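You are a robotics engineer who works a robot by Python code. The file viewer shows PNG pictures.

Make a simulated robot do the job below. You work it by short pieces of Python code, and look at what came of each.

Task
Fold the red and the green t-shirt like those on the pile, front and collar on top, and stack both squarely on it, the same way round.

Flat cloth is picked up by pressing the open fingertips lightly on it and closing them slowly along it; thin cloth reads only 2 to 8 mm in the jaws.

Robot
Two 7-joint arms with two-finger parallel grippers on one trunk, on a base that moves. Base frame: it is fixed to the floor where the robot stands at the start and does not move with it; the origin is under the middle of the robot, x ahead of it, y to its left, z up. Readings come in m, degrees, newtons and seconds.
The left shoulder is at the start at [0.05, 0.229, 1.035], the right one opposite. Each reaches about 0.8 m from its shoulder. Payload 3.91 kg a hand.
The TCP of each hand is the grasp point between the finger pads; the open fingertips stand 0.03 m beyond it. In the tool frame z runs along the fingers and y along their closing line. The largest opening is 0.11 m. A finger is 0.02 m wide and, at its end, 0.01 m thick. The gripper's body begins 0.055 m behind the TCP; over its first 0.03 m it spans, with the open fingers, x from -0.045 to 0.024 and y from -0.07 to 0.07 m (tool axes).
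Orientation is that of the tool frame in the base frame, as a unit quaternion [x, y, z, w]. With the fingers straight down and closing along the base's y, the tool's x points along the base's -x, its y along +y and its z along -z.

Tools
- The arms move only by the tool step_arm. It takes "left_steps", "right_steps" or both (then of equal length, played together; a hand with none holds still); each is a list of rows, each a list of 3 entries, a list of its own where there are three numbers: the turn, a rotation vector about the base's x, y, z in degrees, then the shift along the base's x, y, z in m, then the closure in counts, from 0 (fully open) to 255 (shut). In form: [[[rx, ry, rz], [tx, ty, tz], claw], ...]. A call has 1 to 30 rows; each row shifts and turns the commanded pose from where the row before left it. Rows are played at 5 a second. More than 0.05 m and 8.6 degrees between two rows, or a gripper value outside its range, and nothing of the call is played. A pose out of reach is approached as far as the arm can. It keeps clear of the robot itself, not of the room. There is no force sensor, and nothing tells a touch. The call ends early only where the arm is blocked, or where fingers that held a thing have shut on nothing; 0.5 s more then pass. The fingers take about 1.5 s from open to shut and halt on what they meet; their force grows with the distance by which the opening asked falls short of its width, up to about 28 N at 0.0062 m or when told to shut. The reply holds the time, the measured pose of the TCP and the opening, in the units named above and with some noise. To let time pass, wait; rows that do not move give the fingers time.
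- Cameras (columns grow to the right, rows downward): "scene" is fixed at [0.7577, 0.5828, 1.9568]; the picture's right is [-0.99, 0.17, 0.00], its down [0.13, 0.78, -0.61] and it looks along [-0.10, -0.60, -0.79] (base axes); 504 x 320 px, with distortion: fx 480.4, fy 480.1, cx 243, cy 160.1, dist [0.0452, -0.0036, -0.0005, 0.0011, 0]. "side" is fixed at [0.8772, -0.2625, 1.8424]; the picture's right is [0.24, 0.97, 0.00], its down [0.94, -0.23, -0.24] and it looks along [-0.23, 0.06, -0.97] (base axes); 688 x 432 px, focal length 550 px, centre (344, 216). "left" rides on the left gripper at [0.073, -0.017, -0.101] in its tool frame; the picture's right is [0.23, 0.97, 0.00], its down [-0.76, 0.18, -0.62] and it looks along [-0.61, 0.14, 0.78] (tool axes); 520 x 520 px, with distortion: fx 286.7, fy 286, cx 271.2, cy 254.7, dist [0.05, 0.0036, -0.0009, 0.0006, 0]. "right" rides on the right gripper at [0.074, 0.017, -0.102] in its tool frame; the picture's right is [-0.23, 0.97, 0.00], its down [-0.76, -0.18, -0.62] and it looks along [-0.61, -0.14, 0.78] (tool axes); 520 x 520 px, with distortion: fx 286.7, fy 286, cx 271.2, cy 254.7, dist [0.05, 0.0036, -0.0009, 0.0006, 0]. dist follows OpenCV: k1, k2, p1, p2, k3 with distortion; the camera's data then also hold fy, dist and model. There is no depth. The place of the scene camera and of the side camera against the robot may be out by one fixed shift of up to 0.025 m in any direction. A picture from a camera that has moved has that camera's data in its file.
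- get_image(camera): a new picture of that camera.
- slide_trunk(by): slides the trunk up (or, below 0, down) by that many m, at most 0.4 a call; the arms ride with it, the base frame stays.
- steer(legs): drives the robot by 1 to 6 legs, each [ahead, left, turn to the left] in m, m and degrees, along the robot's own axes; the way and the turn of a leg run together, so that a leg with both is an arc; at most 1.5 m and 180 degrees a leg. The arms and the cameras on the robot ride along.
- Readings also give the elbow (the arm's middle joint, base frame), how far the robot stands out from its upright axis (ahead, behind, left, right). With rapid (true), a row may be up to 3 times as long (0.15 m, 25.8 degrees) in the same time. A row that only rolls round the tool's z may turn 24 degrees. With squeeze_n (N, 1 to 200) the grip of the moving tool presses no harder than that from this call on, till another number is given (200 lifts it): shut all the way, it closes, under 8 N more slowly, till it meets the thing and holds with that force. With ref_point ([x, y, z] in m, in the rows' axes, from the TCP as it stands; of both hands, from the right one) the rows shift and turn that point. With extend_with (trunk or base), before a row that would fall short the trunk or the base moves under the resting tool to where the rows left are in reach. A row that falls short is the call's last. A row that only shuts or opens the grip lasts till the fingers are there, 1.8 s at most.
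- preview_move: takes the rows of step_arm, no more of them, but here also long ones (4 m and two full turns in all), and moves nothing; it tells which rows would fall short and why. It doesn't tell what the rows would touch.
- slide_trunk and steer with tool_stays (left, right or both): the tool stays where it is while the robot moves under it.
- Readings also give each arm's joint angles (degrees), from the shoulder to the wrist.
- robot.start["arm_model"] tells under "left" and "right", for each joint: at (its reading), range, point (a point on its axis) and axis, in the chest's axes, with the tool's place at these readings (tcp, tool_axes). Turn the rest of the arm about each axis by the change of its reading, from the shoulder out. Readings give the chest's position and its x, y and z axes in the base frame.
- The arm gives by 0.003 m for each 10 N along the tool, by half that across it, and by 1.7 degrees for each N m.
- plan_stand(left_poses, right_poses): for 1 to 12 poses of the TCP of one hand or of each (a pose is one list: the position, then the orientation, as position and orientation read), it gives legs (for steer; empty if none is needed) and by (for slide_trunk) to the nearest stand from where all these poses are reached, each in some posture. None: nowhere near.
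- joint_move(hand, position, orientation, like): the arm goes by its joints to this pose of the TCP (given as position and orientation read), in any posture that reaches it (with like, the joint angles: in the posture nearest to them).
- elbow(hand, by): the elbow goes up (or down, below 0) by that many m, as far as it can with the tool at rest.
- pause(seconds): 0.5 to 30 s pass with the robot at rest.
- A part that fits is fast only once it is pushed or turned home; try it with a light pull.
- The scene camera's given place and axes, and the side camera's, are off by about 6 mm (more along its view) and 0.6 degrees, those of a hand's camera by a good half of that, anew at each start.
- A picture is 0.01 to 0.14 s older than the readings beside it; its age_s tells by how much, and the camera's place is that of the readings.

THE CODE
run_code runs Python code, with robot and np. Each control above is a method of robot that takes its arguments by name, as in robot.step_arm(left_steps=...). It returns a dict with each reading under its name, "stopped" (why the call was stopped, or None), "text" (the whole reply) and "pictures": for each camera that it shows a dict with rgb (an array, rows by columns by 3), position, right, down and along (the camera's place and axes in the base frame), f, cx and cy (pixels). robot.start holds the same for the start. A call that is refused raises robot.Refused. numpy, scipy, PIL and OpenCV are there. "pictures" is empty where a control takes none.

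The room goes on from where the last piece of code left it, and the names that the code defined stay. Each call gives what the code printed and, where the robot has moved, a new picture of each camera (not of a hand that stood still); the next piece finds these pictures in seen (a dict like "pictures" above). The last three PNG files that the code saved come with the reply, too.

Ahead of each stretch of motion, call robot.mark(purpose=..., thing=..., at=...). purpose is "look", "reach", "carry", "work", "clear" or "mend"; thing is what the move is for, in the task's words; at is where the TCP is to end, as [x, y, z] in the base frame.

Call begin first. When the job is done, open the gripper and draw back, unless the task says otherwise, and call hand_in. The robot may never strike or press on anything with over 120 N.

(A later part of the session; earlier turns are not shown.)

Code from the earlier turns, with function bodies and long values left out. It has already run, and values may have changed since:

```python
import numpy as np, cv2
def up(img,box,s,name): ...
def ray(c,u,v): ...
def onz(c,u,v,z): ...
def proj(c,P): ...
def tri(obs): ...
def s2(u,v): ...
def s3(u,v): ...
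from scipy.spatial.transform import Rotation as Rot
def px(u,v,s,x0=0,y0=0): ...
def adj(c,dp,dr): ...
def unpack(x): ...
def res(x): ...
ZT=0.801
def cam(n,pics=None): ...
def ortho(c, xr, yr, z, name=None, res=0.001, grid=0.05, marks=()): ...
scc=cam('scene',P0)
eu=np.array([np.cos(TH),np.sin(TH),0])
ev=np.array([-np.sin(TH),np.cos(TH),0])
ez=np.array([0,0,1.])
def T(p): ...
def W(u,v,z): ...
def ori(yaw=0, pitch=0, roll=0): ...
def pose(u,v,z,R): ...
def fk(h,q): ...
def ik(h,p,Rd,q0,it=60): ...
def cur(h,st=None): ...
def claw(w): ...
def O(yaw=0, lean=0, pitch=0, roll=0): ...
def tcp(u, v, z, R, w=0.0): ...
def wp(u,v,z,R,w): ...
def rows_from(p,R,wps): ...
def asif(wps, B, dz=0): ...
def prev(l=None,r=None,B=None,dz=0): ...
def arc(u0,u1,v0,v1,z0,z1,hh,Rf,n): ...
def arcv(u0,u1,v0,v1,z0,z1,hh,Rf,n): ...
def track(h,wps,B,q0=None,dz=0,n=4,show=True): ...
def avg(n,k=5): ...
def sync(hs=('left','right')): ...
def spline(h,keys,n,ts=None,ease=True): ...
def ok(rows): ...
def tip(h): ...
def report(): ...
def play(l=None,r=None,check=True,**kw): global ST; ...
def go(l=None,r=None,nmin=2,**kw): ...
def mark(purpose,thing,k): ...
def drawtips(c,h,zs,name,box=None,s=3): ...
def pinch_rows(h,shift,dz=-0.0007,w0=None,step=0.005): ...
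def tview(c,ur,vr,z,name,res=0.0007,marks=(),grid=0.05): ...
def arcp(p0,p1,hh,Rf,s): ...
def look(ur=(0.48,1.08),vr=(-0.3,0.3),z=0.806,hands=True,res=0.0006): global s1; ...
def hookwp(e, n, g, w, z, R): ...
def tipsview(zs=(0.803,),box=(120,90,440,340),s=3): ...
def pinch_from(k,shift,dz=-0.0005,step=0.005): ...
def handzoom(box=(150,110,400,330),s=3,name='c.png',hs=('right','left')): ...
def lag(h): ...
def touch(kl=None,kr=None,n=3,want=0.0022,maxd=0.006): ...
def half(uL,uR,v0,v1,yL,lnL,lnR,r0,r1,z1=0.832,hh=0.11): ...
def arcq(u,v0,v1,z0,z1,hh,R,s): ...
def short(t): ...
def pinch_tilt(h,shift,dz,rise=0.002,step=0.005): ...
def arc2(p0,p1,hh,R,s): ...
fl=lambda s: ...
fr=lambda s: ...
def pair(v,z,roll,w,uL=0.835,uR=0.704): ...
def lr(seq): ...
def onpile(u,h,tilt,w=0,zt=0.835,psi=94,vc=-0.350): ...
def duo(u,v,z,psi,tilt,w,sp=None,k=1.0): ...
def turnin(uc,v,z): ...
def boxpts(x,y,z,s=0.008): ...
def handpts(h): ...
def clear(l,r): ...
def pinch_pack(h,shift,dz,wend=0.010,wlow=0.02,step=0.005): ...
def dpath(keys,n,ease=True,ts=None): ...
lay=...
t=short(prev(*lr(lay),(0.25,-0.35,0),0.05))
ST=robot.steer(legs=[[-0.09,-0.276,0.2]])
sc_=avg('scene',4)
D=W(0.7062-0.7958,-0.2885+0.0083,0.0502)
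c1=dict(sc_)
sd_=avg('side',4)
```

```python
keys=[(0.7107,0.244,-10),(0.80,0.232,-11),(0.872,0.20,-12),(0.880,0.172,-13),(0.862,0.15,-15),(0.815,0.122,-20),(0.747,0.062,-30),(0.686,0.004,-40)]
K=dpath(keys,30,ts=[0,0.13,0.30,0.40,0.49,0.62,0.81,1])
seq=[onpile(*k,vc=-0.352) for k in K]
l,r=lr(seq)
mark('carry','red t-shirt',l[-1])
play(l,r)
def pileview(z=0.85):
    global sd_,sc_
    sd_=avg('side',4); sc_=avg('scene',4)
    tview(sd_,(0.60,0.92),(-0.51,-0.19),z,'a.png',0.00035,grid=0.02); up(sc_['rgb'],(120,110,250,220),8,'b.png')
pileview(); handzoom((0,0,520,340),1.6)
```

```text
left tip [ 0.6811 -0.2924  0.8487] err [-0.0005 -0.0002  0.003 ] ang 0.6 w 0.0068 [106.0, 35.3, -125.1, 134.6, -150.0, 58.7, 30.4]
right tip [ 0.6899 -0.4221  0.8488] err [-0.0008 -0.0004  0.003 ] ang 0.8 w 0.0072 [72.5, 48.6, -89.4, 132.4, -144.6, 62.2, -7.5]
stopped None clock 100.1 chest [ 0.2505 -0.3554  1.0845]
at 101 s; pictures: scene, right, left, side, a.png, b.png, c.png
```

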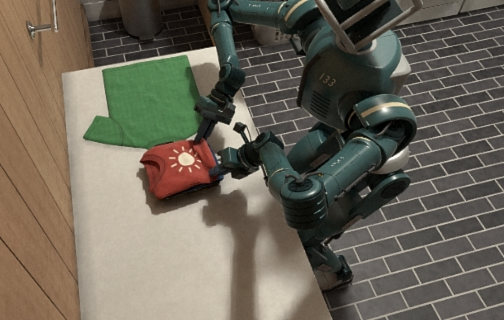

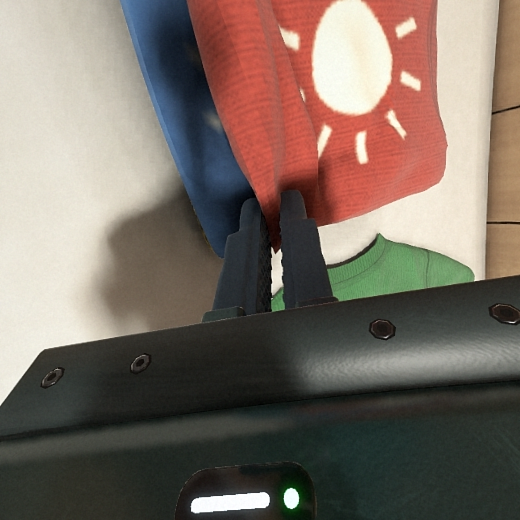

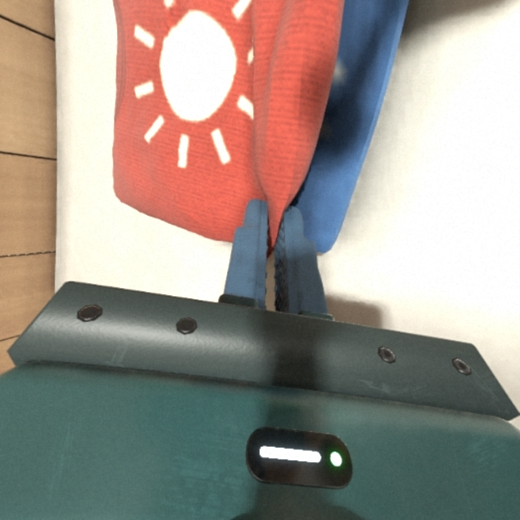

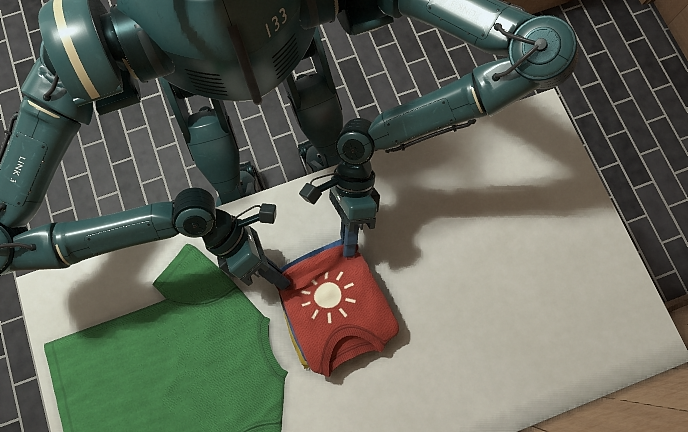

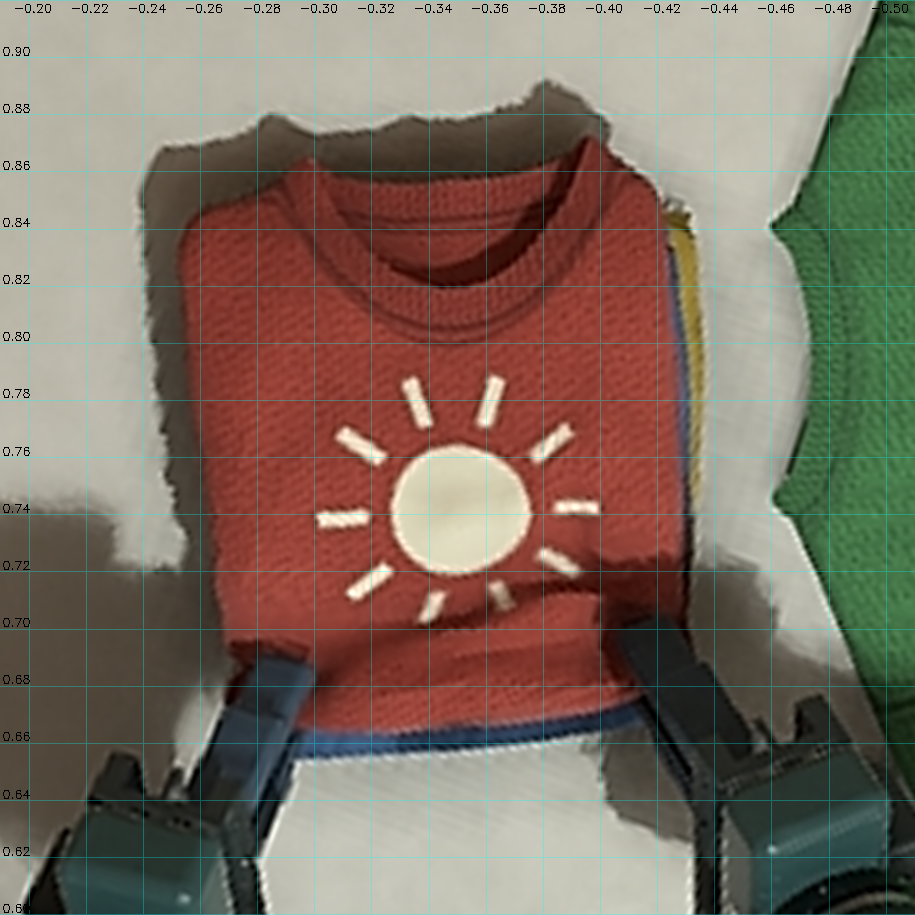

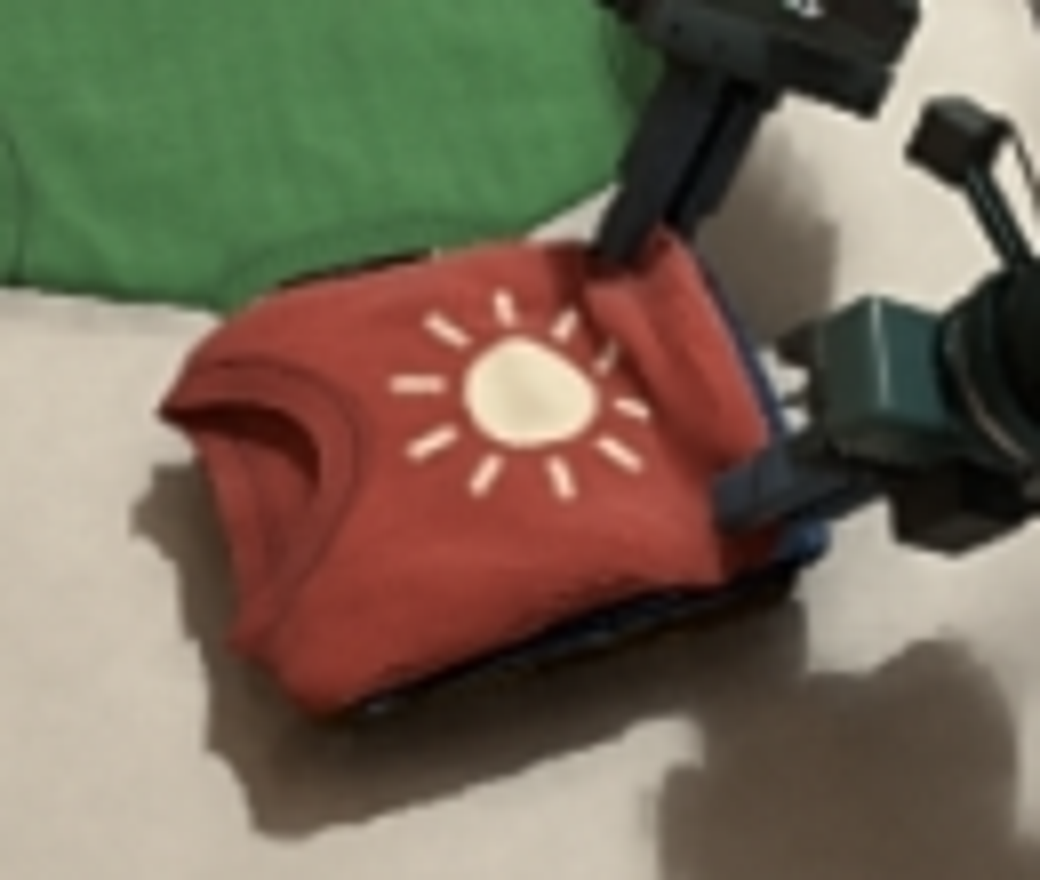

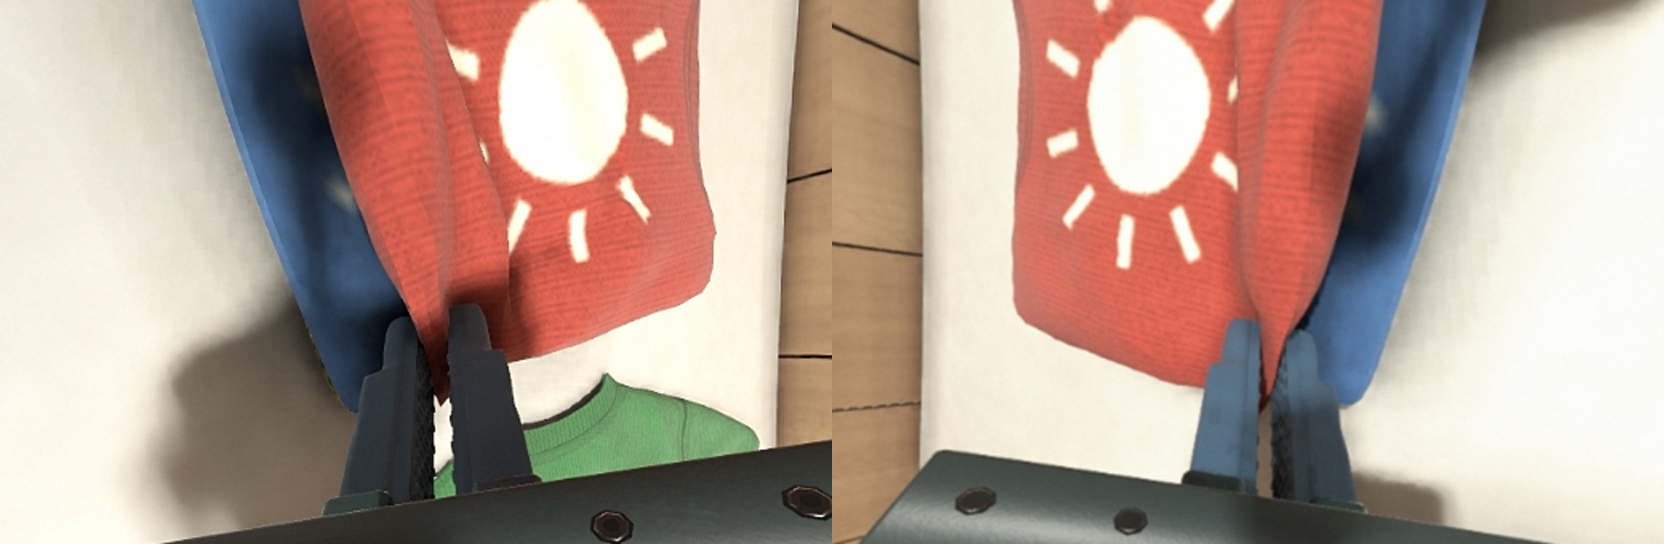

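```python
keys=[(0.684,0.010,-40,0),(0.680,0.011,-41,0),(0.677,0.011,-42,0),(0.677,0.011,-42,0),(0.677,0.010,-42,0.015),(0.678,0.009,-42,0.027),(0.679,0.009,-42,0.04),(0.679,0.009,-42,0.045),
(0.668,0.009,-42,0.045),(0.656,0.008,-41,0.045),(0.644,0.008,-39,0.045),(0.633,0.010,-36,0.045),(0.625,0.022,-31,0.045),(0.62,0.04,-25,0.042),(0.62,0.055,-20,0.038)]
l,r=lr([onpile(*k,vc=-0.355) for k in keys])
mark('clear','red t-shirt',l[-1])
play(l,r); pileview(0.86); handzoom((0,0,520,340),1.6)
```

```text
left tip [ 0.6154 -0.3001  0.9022] err [-0.0001 -0.0005  0.0004] ang 0.3 w 0.0382 [119.7, 38.0, -116.7, 137.0, -105.2, 52.5, 15.1]
right tip [ 0.6242 -0.4293  0.9018] err [-0.0005  0.0001  0.    ] ang 0.3 w 0.0382 [83.8, 49.1, -80.8, 135.5, -106.3, 73.3, -9.8]
stopped None clock 104.3 chest [ 0.251  -0.3554  1.0844]
at 104 s; pictures: scene, right, left, side, a.png, b.png, c.png
```

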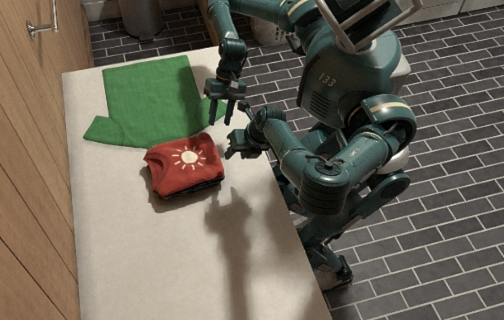

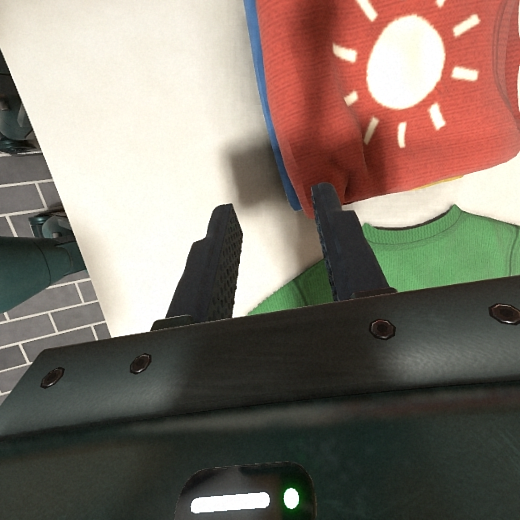

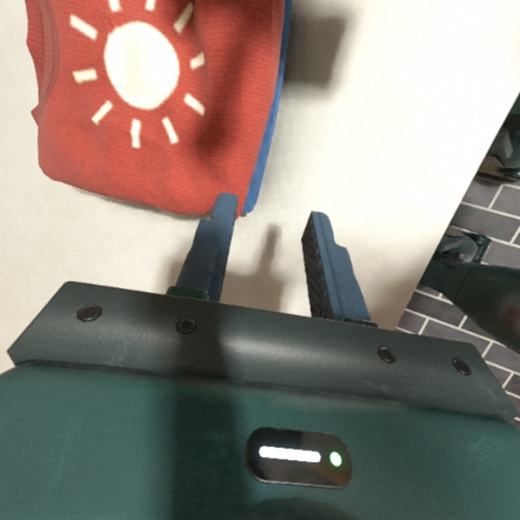

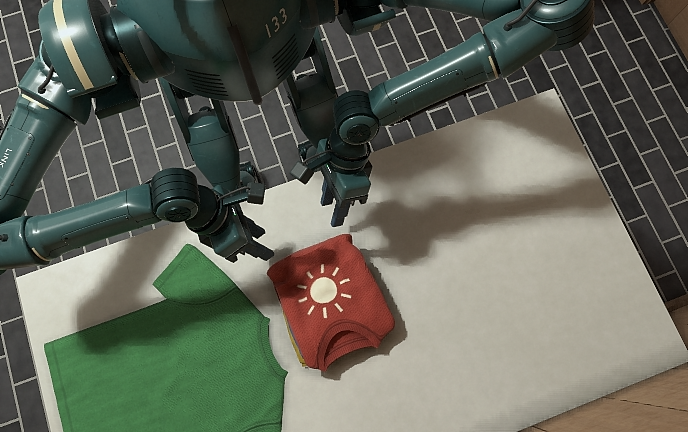

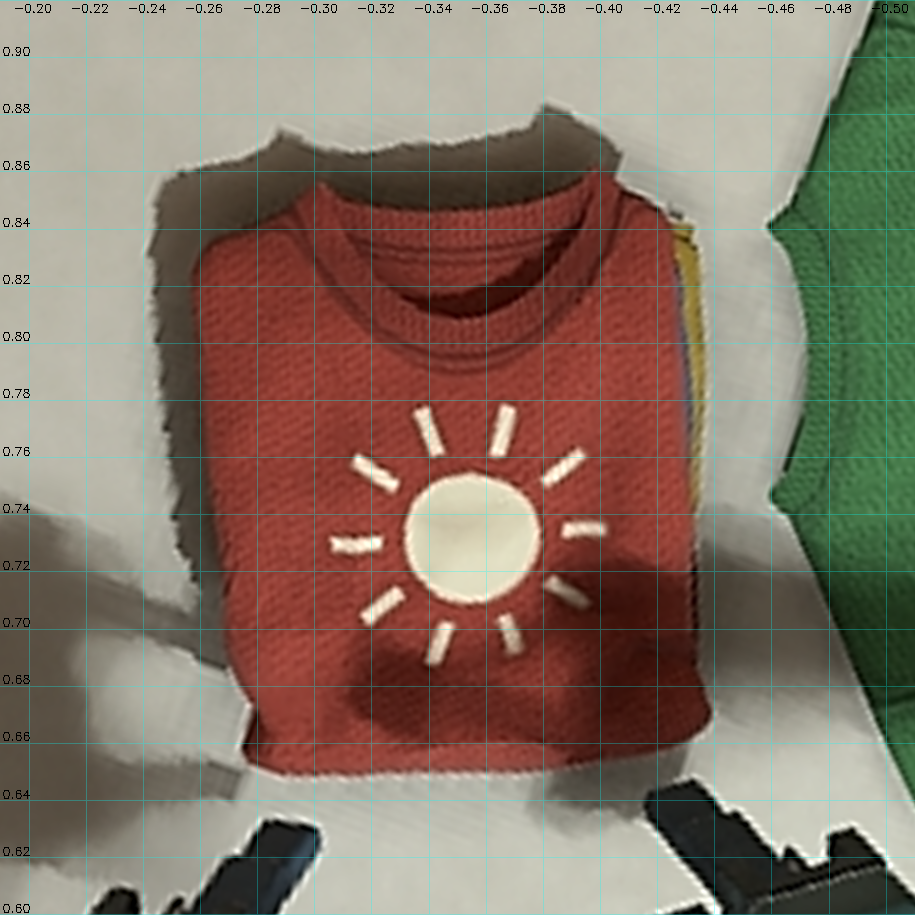

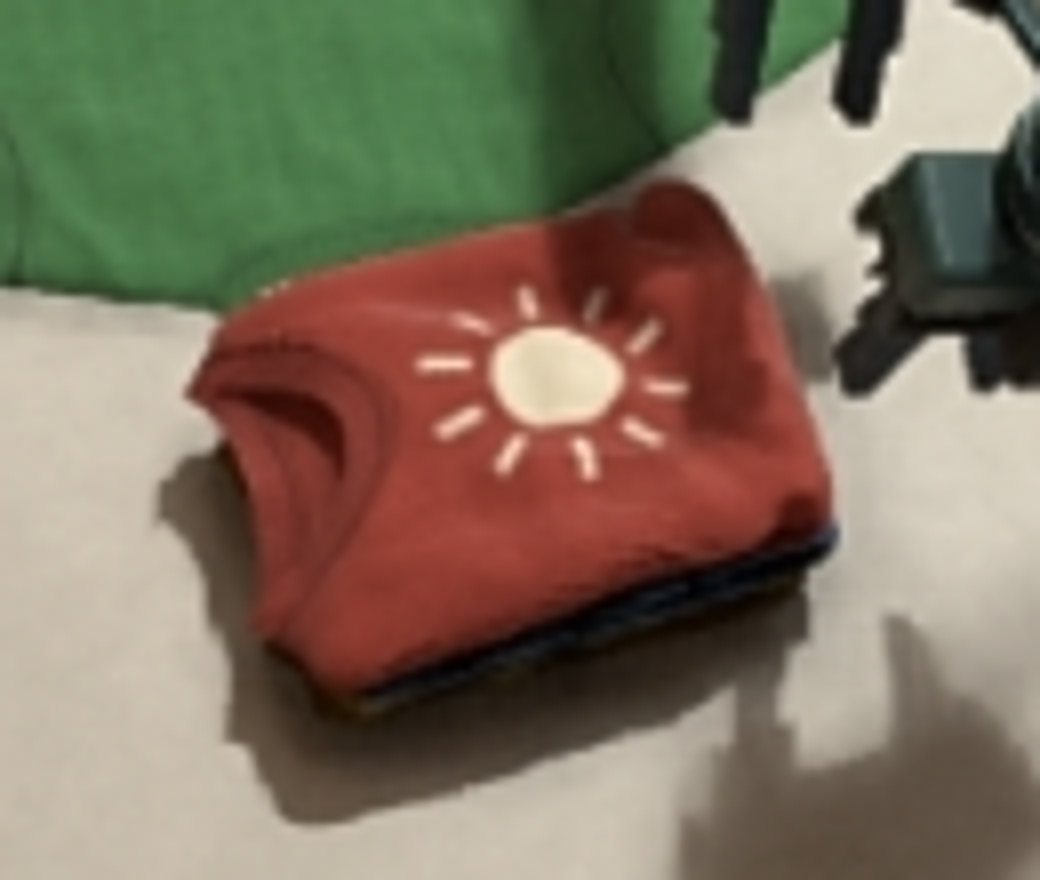

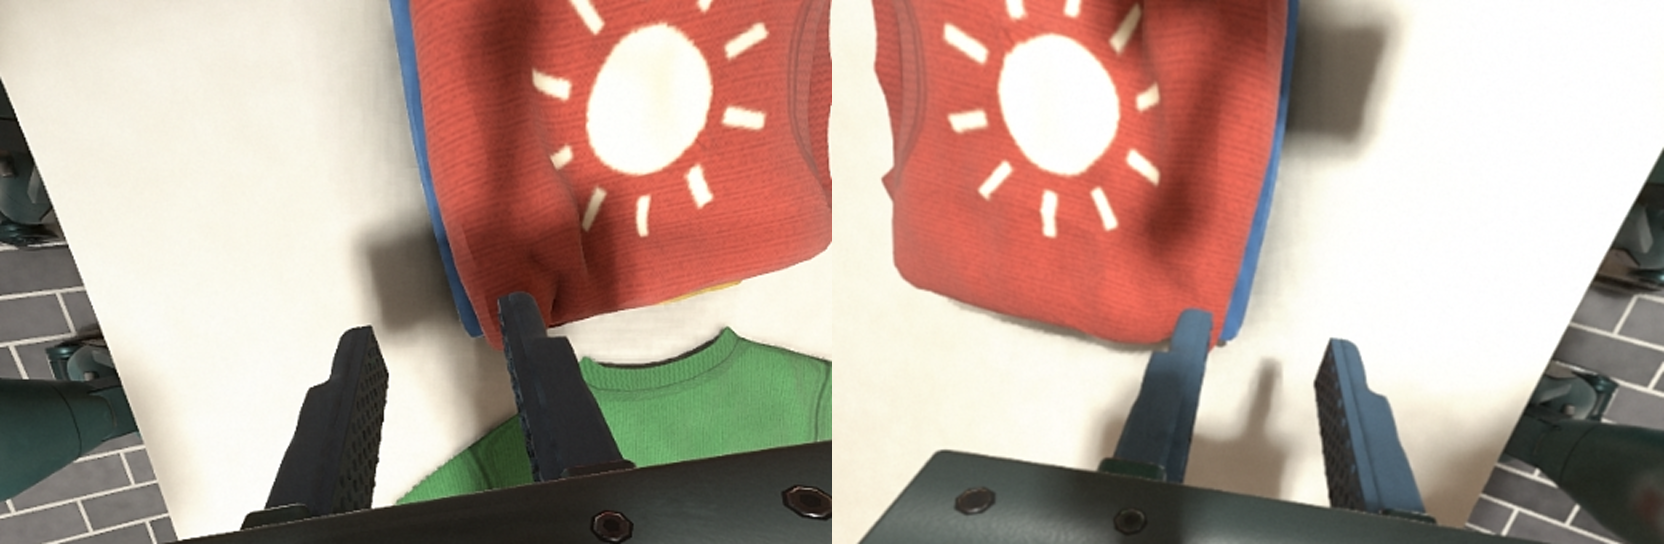

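```python
o,r_=ray(scc,*px(167,80,3)); print('rail end',T(o+r_*((-0.70-o@ev)/(r_@ev))),T(onz(scc,*px(167,80,3),1.1175)),T(onz(scc,*px(162,2,3),1.1175)))
G={k:T(p)[:2] for k,p in dict(hn=[0.7326,-0.7865,0],sl=[0.6721,-0.578,0],su=[0.6128,-0.4996,0],hf=[1.0314,-0.7536,0],fl=[1.0458,-0.5353,0],fu=[1.0855,-0.4506,0]).items()}; print(G)
def Ot(yaw,n,t): return Rot.from_rotvec(np.cross(-ez,W(n[0],n[1],0))/np.hypot(*n)*np.radians(t))*O(yaw)
nL=(0.86,0.51); nR=(1,0); eL=G['su']+(G['sl']-G['su'])*0.36; eR=(G['hn'][0],G['hn'][1]+0.016)
RL=Ot(120.7,nL,8); RR=Ot(-90,nR,8)
kl=hookwp(eL,nL,0.026,0.034,ZT+0.016,RL); kr=hookwp(eR,nR,0.024,0.034,ZT+0.016,RR)
B=(0.25,-0.72,0)
t=short(prev([kl,wp(0.545,-0.58,0.812,RL,0),wp(0.66,-0.58,0.875,O(90,0,-8),0),wp(0.75,-0.58,0.82,O(59.7,0,-20),0),wp(0.81,-0.6,0.82,O(59.7,0,-8),0)],[kr,wp(0.612,-0.84,0.81,RR,0),wp(0.65,-0.84,0.83,O(-90,0,-8),0),wp(0.69,-0.84,0.812,O(-90,0,-25),0),wp(0.75,-0.84,0.815,O(-90,0,-10),0)],B)); print(t)
if t=='OK':
    mark('reach','green t-shirt',kl)
    ST=robot.steer(legs=[[0.0,-0.364,0]]); print(ST['stopped'],T([*ST['robot x, y, heading'][:2],0]),ST['robot x, y, heading'][2]); sync()
    go([kl],[kr],nmin=8); tipsview()
```

```text
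rail end [ 1.0108 -0.7     1.1147] [ 1.0102 -0.696   1.1175] [ 1.0087 -0.819   1.1175]
{'hn': array([ 0.6404, -0.8633]), 'sl': array([ 0.6035, -0.6493]), 'su': array([ 0.5533, -0.5648]), 'hf': array([ 0.941 , -0.8639]), 'fl': array([ 0.9796, -0.6485]), 'fu': array([ 1.0285, -0.5688])}
OK
None [ 0.2493 -0.7234  0.    ] 6.5
left tip [ 0.5793 -0.5915  0.8203] err [ 0.0001 -0.0009  0.0001] ang 0.2 w 0.0353 [113.4, 32.0, -124.4, 133.1, -96.5, 66.0, 38.7]
right tip [ 0.6479 -0.8478  0.82  ] err [ 0.0006 -0.0006 -0.0002] ang 0.3 w 0.0353 [81.7, 41.0, -90.2, 120.9, -106.0, 86.9, -9.4]
stopped None clock 110.2 chest [ 0.2517 -0.7243  1.0851]
at 110 s; pictures: scene, right, left, side, a.png, b.png
```

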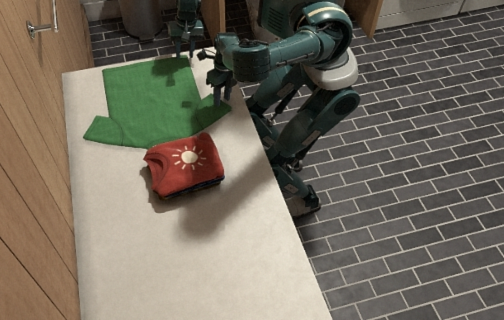

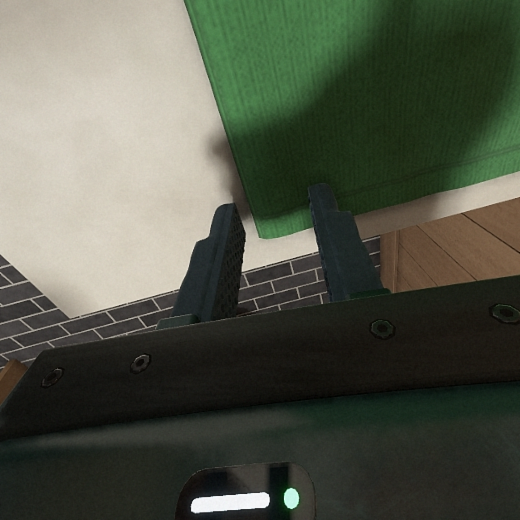

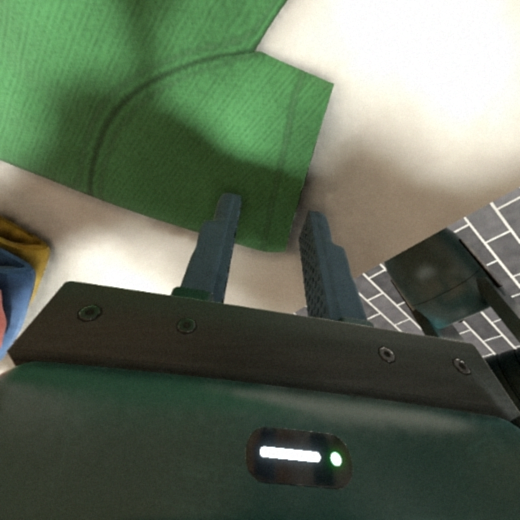

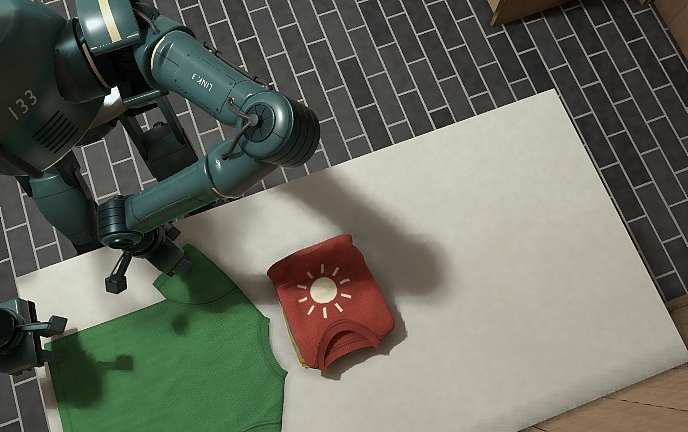

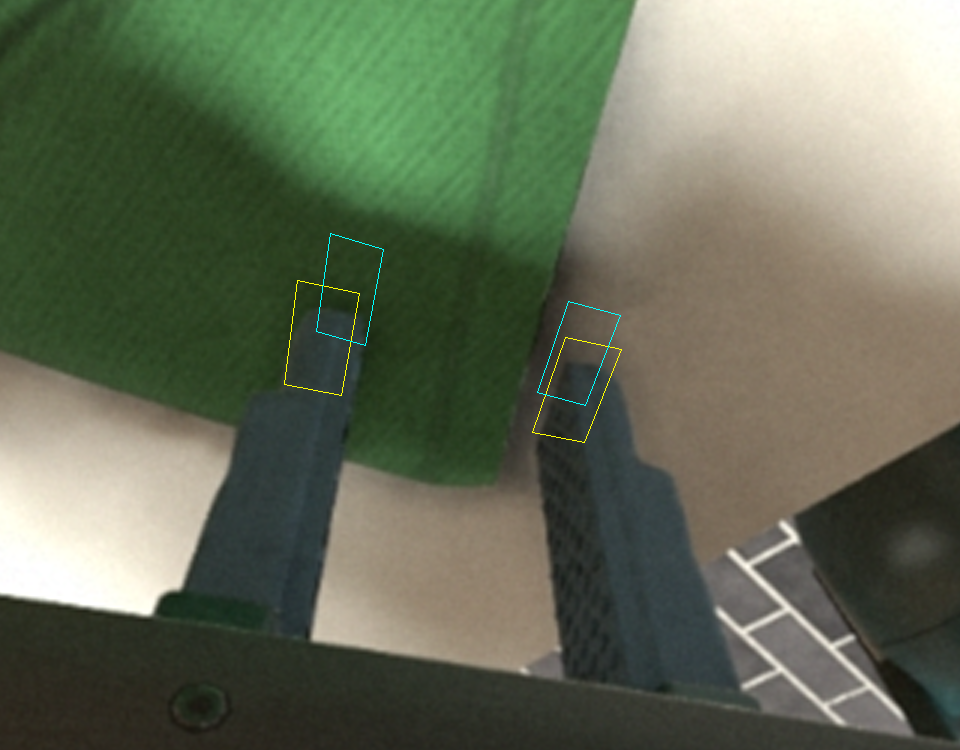

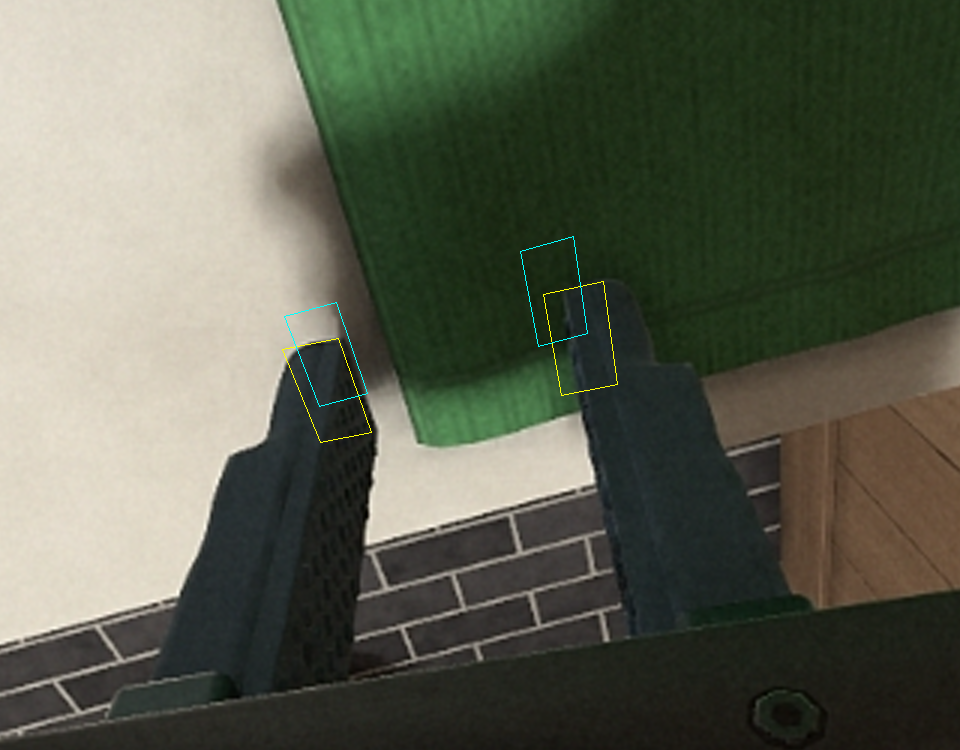

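```python
kl=wp(0.5767,-0.5925,ZT-0.0005,RL,0.034); kr=wp(0.6445,-0.8475,ZT,RR,0.034)
mark('reach','green t-shirt',kl)
dz=touch(kl,kr); print(dz)
play(pinch_tilt('left',0.014*W(0.86,0.51,0),dz['left'],rise=0.0005),pinch_tilt('right',0.014*eu,dz['right'],rise=0.0005))
def lookg(z=0.806,hands=True):
    look((0.48,1.08),(-0.95,-0.35),z,hands)
lookg(hands=False); handzoom()
```

```text
left tip [ 0.577  -0.5928  0.8039] err [ 0.0002 -0.0003  0.0002] ang 0.1 w 0.0353 [110.9, 30.9, -125.7, 132.7, -100.0, 65.2, 40.7]
right tip [ 0.6445 -0.8484  0.8048] err [-0.     -0.001   0.0006] ang 0.2 w 0.0353 [80.0, 41.2, -91.5, 121.1, -108.4, 85.6, -8.9]
stopped None clock 111.3 chest [ 0.2515 -0.7243  1.0851]
left tip [ 0.577  -0.5928  0.8037] err [ 0.0002 -0.0003  0.002 ] ang 0.3 w 0.0349 [110.8, 30.9, -125.7, 132.7, -100.2, 65.2, 40.8]
right tip [ 0.6443 -0.8483  0.8047] err [-0.0001 -0.0009  0.0025] ang 0.2 w 0.0349 [79.9, 41.2, -91.5, 121.1, -108.4, 85.6, -8.9]
stopped None clock 111.6 chest [ 0.2512 -0.7242  1.0852]
{'left': -0.0007097776941890821, 'right': -0.0002090233843285638}
left tip [ 0.5889 -0.5864  0.8019] err [ 0.0001 -0.001   0.0023] ang 0.3 w 0.0029 [110.7, 32.4, -126.3, 130.9, -100.0, 64.7, 37.7]
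right tip [ 0.6573 -0.8484  0.8024] err [-0.0011 -0.0008  0.0018] ang 0.3 w 0.0014 [80.0, 40.2, -91.5, 118.1, -108.3, 85.3, -11.2]
stopped None clock 113.1 chest [ 0.251  -0.724   1.0853]
at 113 s; pictures: scene, right, left, side, a.png, c.png
```

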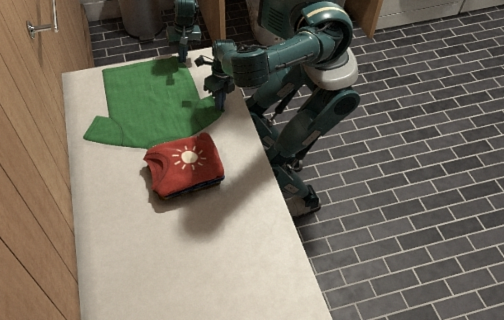

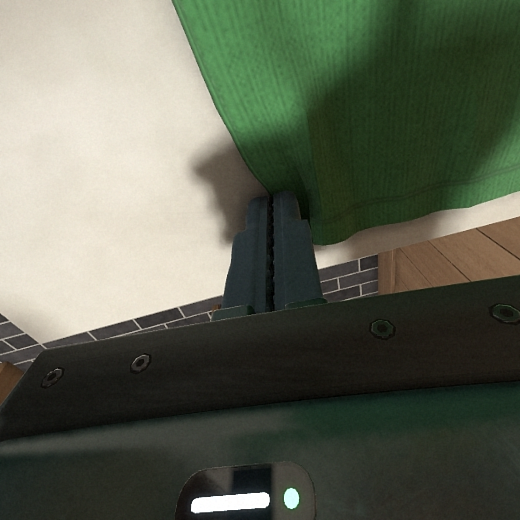

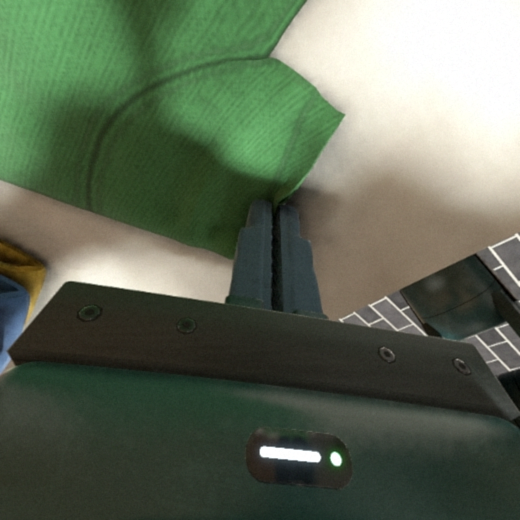

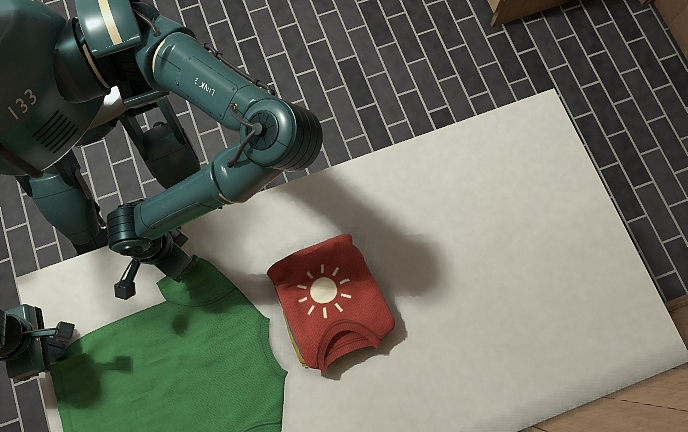

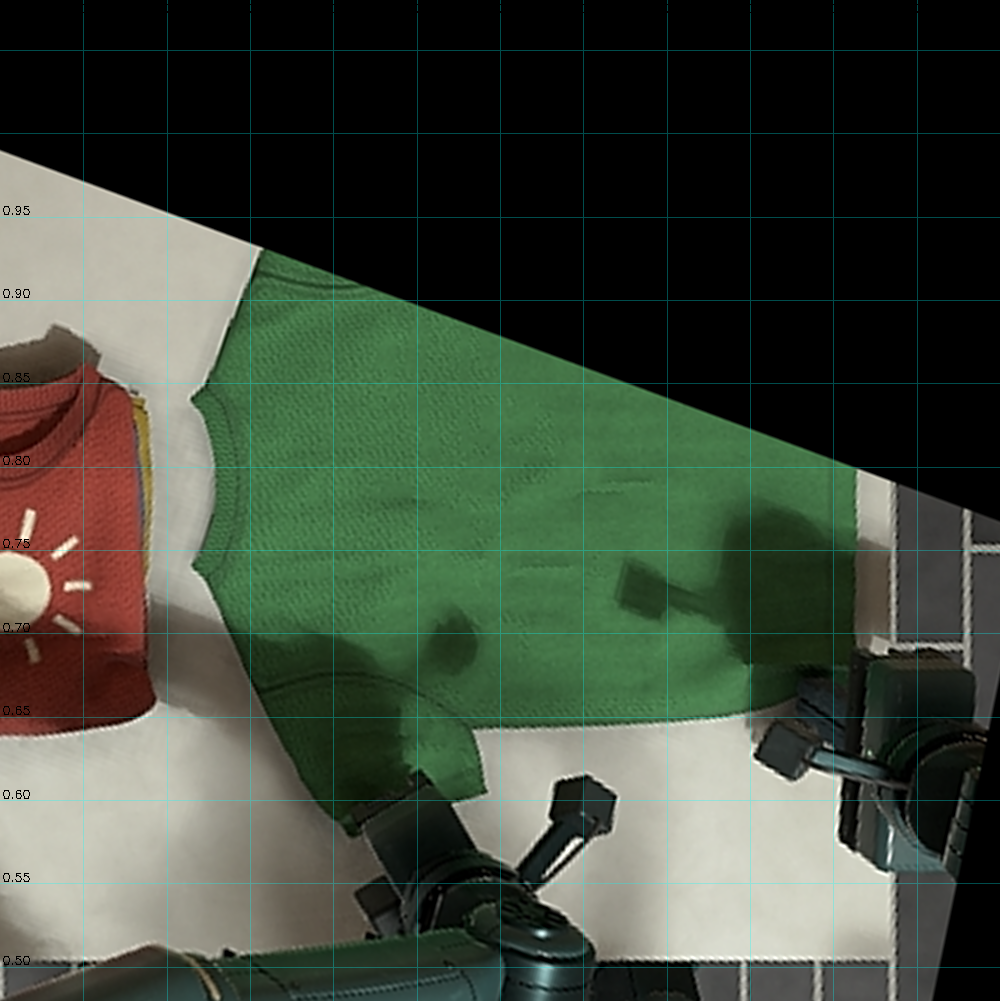

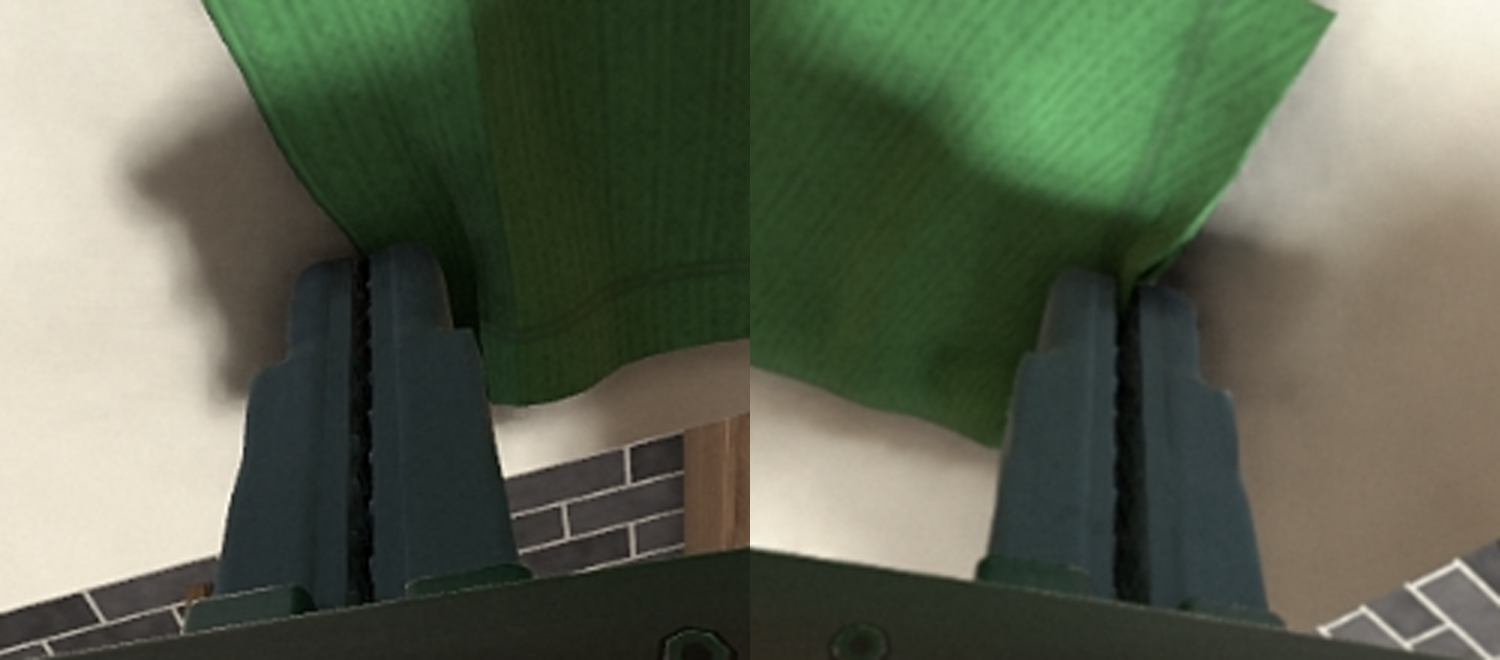

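```python
l=[wp(0.5888,-0.5855,0.808,RL,0),wp(0.582,-0.585,0.814,RL,0),wp(0.572,-0.584,0.817,RL,0)]
r=[wp(0.658,-0.8475,0.808,RR,0),wp(0.651,-0.847,0.813,RR,0),wp(0.641,-0.846,0.816,RR,0)]
mark('work','green t-shirt',l[-1])
play(l,r); lookg(hands=False); handzoom()
```

```text
left tip [ 0.5721 -0.5844  0.8185] err [-0.     -0.0004  0.0007] ang 0.3 w 0.0029 [114.1, 33.2, -125.6, 135.0, -97.8, 65.7, 39.6]
right tip [ 0.6417 -0.847   0.8174] err [ 0.0006 -0.0009  0.0006] ang 0.3 w 0.0007 [81.3, 41.0, -90.3, 122.3, -106.9, 87.4, -8.3]
stopped None clock 114.1 chest [ 0.2516 -0.7241  1.0842]
at 114 s; pictures: scene, right, left, side, a.png, c.png
```

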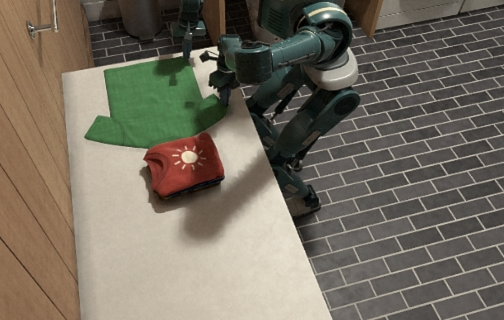

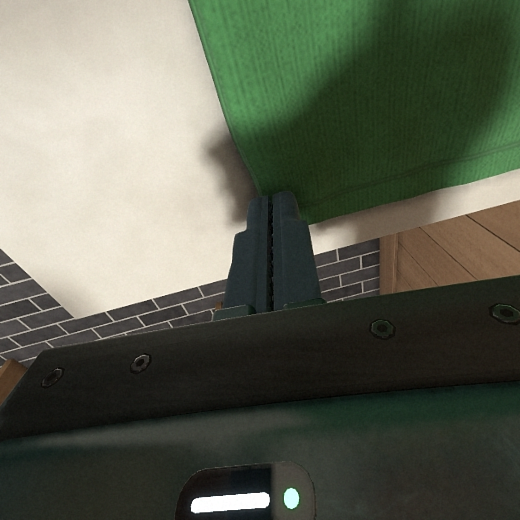

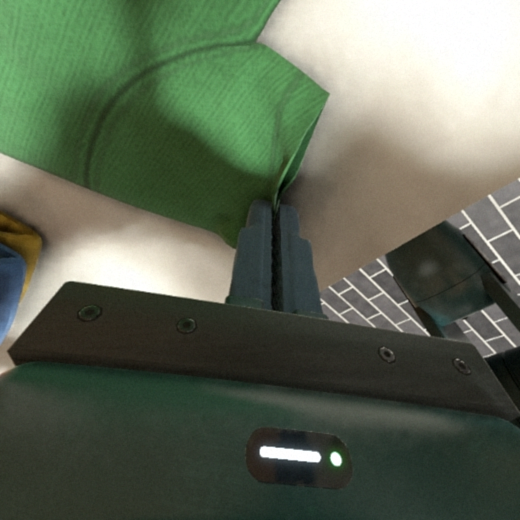

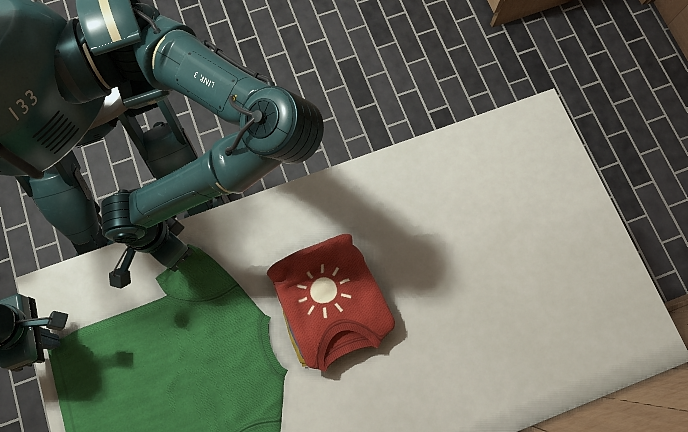

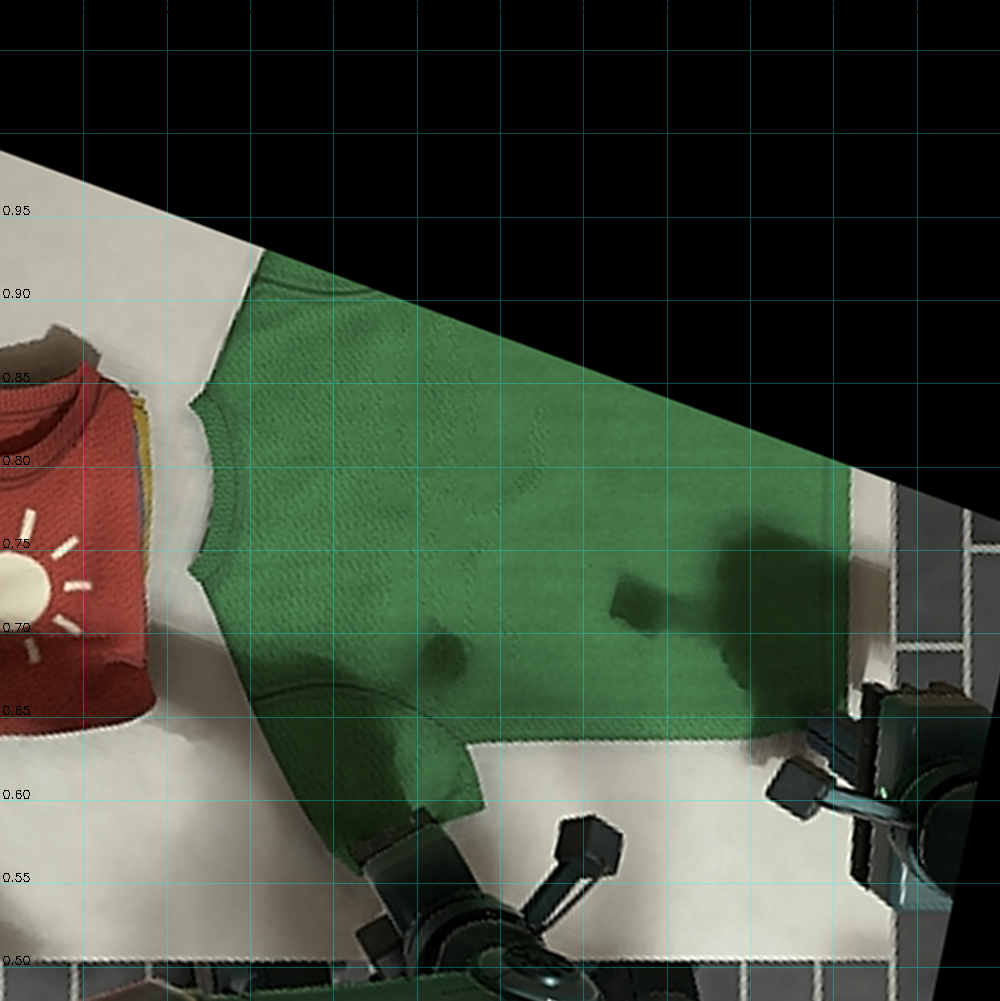

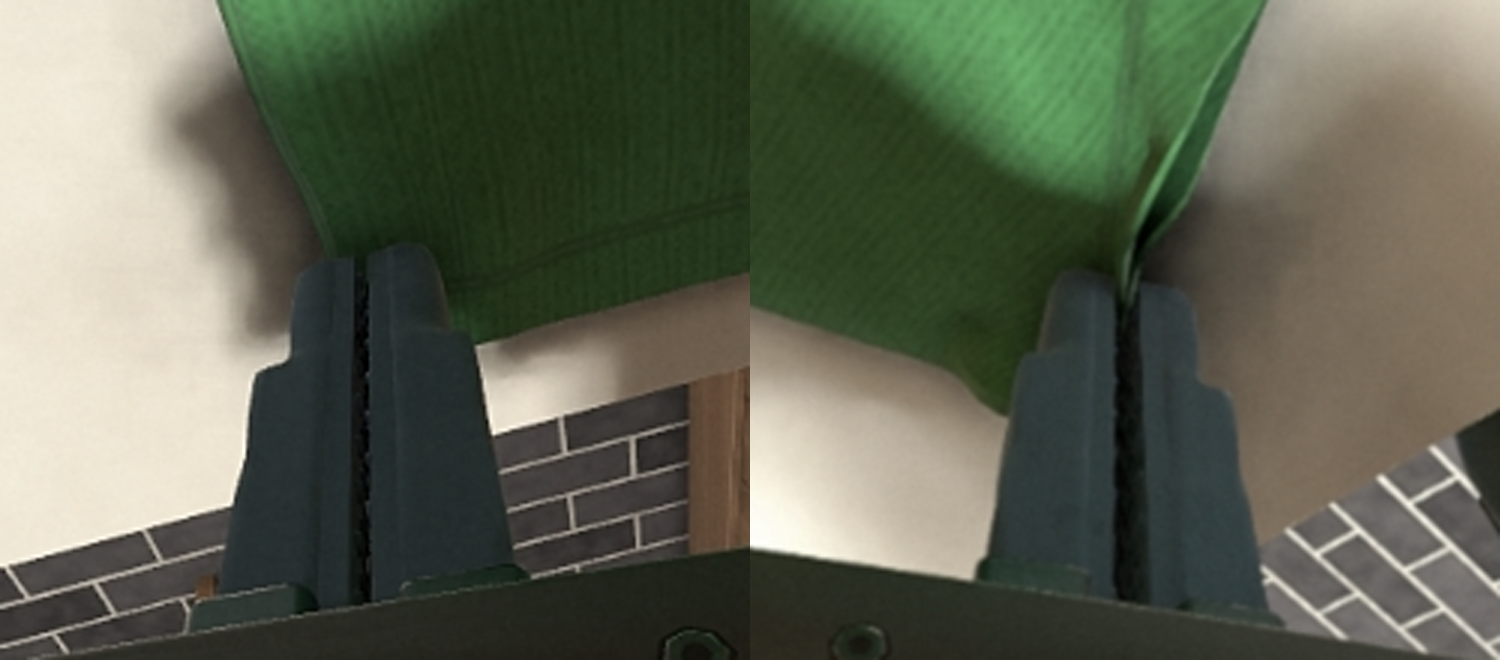

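```python
RR=Ot(-90,nR,2)
mark('mend','green t-shirt',wp(0.6455,-0.846,ZT,RR,0.034))
r=[wp(0.643,-0.846,0.816,Ot(-90,nR,6),0.016),wp(0.645,-0.846,0.815,Ot(-90,nR,4),0.03),wp(0.6455,-0.846,0.812,RR,0.034),wp(0.6455,-0.846,0.806,RR,0.034),wp(0.6455,-0.846,0.801,RR,0.034),wp(0.6455,-0.846,0.7995,RR,0.034)]
play(None,r)
print(lag('right')); assert lag('right')>0.0012
play(None,pinch_tilt('right',0.013*eu,float(np.clip(lag('right')-0.0027,-0.0015,0.003)),rise=0.0005))
handzoom()
```

```text
left tip [ 0.5721 -0.5844  0.8183] err [-0.     -0.0004  0.0005] ang 0.3 w 0.0029 [114.0, 33.2, -125.6, 135.0, -97.8, 65.7, 39.5]
right tip [ 0.6457 -0.8468  0.8025] err [ 0.0003 -0.0007  0.0022] ang 0.2 w 0.0338 [79.6, 39.5, -90.1, 115.9, -102.0, 87.0, -13.3]
stopped None clock 115.8 chest [ 0.2514 -0.724   1.0844]
0.0022155867652695616
left tip [ 0.5718 -0.5843  0.8182] err [-0.0003 -0.0003  0.0004] ang 0.3 w 0.0029 [113.9, 33.2, -125.7, 134.9, -97.9, 65.6, 39.6]
right tip [ 0.6578 -0.8457  0.8031] err [-0.0007  0.0002  0.0033] ang 0.3 w 0.004 [80.7, 38.8, -90.9, 113.3, -101.3, 86.0, -15.0]
stopped None clock 117.3 chest [ 0.2511 -0.724   1.0847]
at 117 s; pictures: scene, right, side, c.png
```

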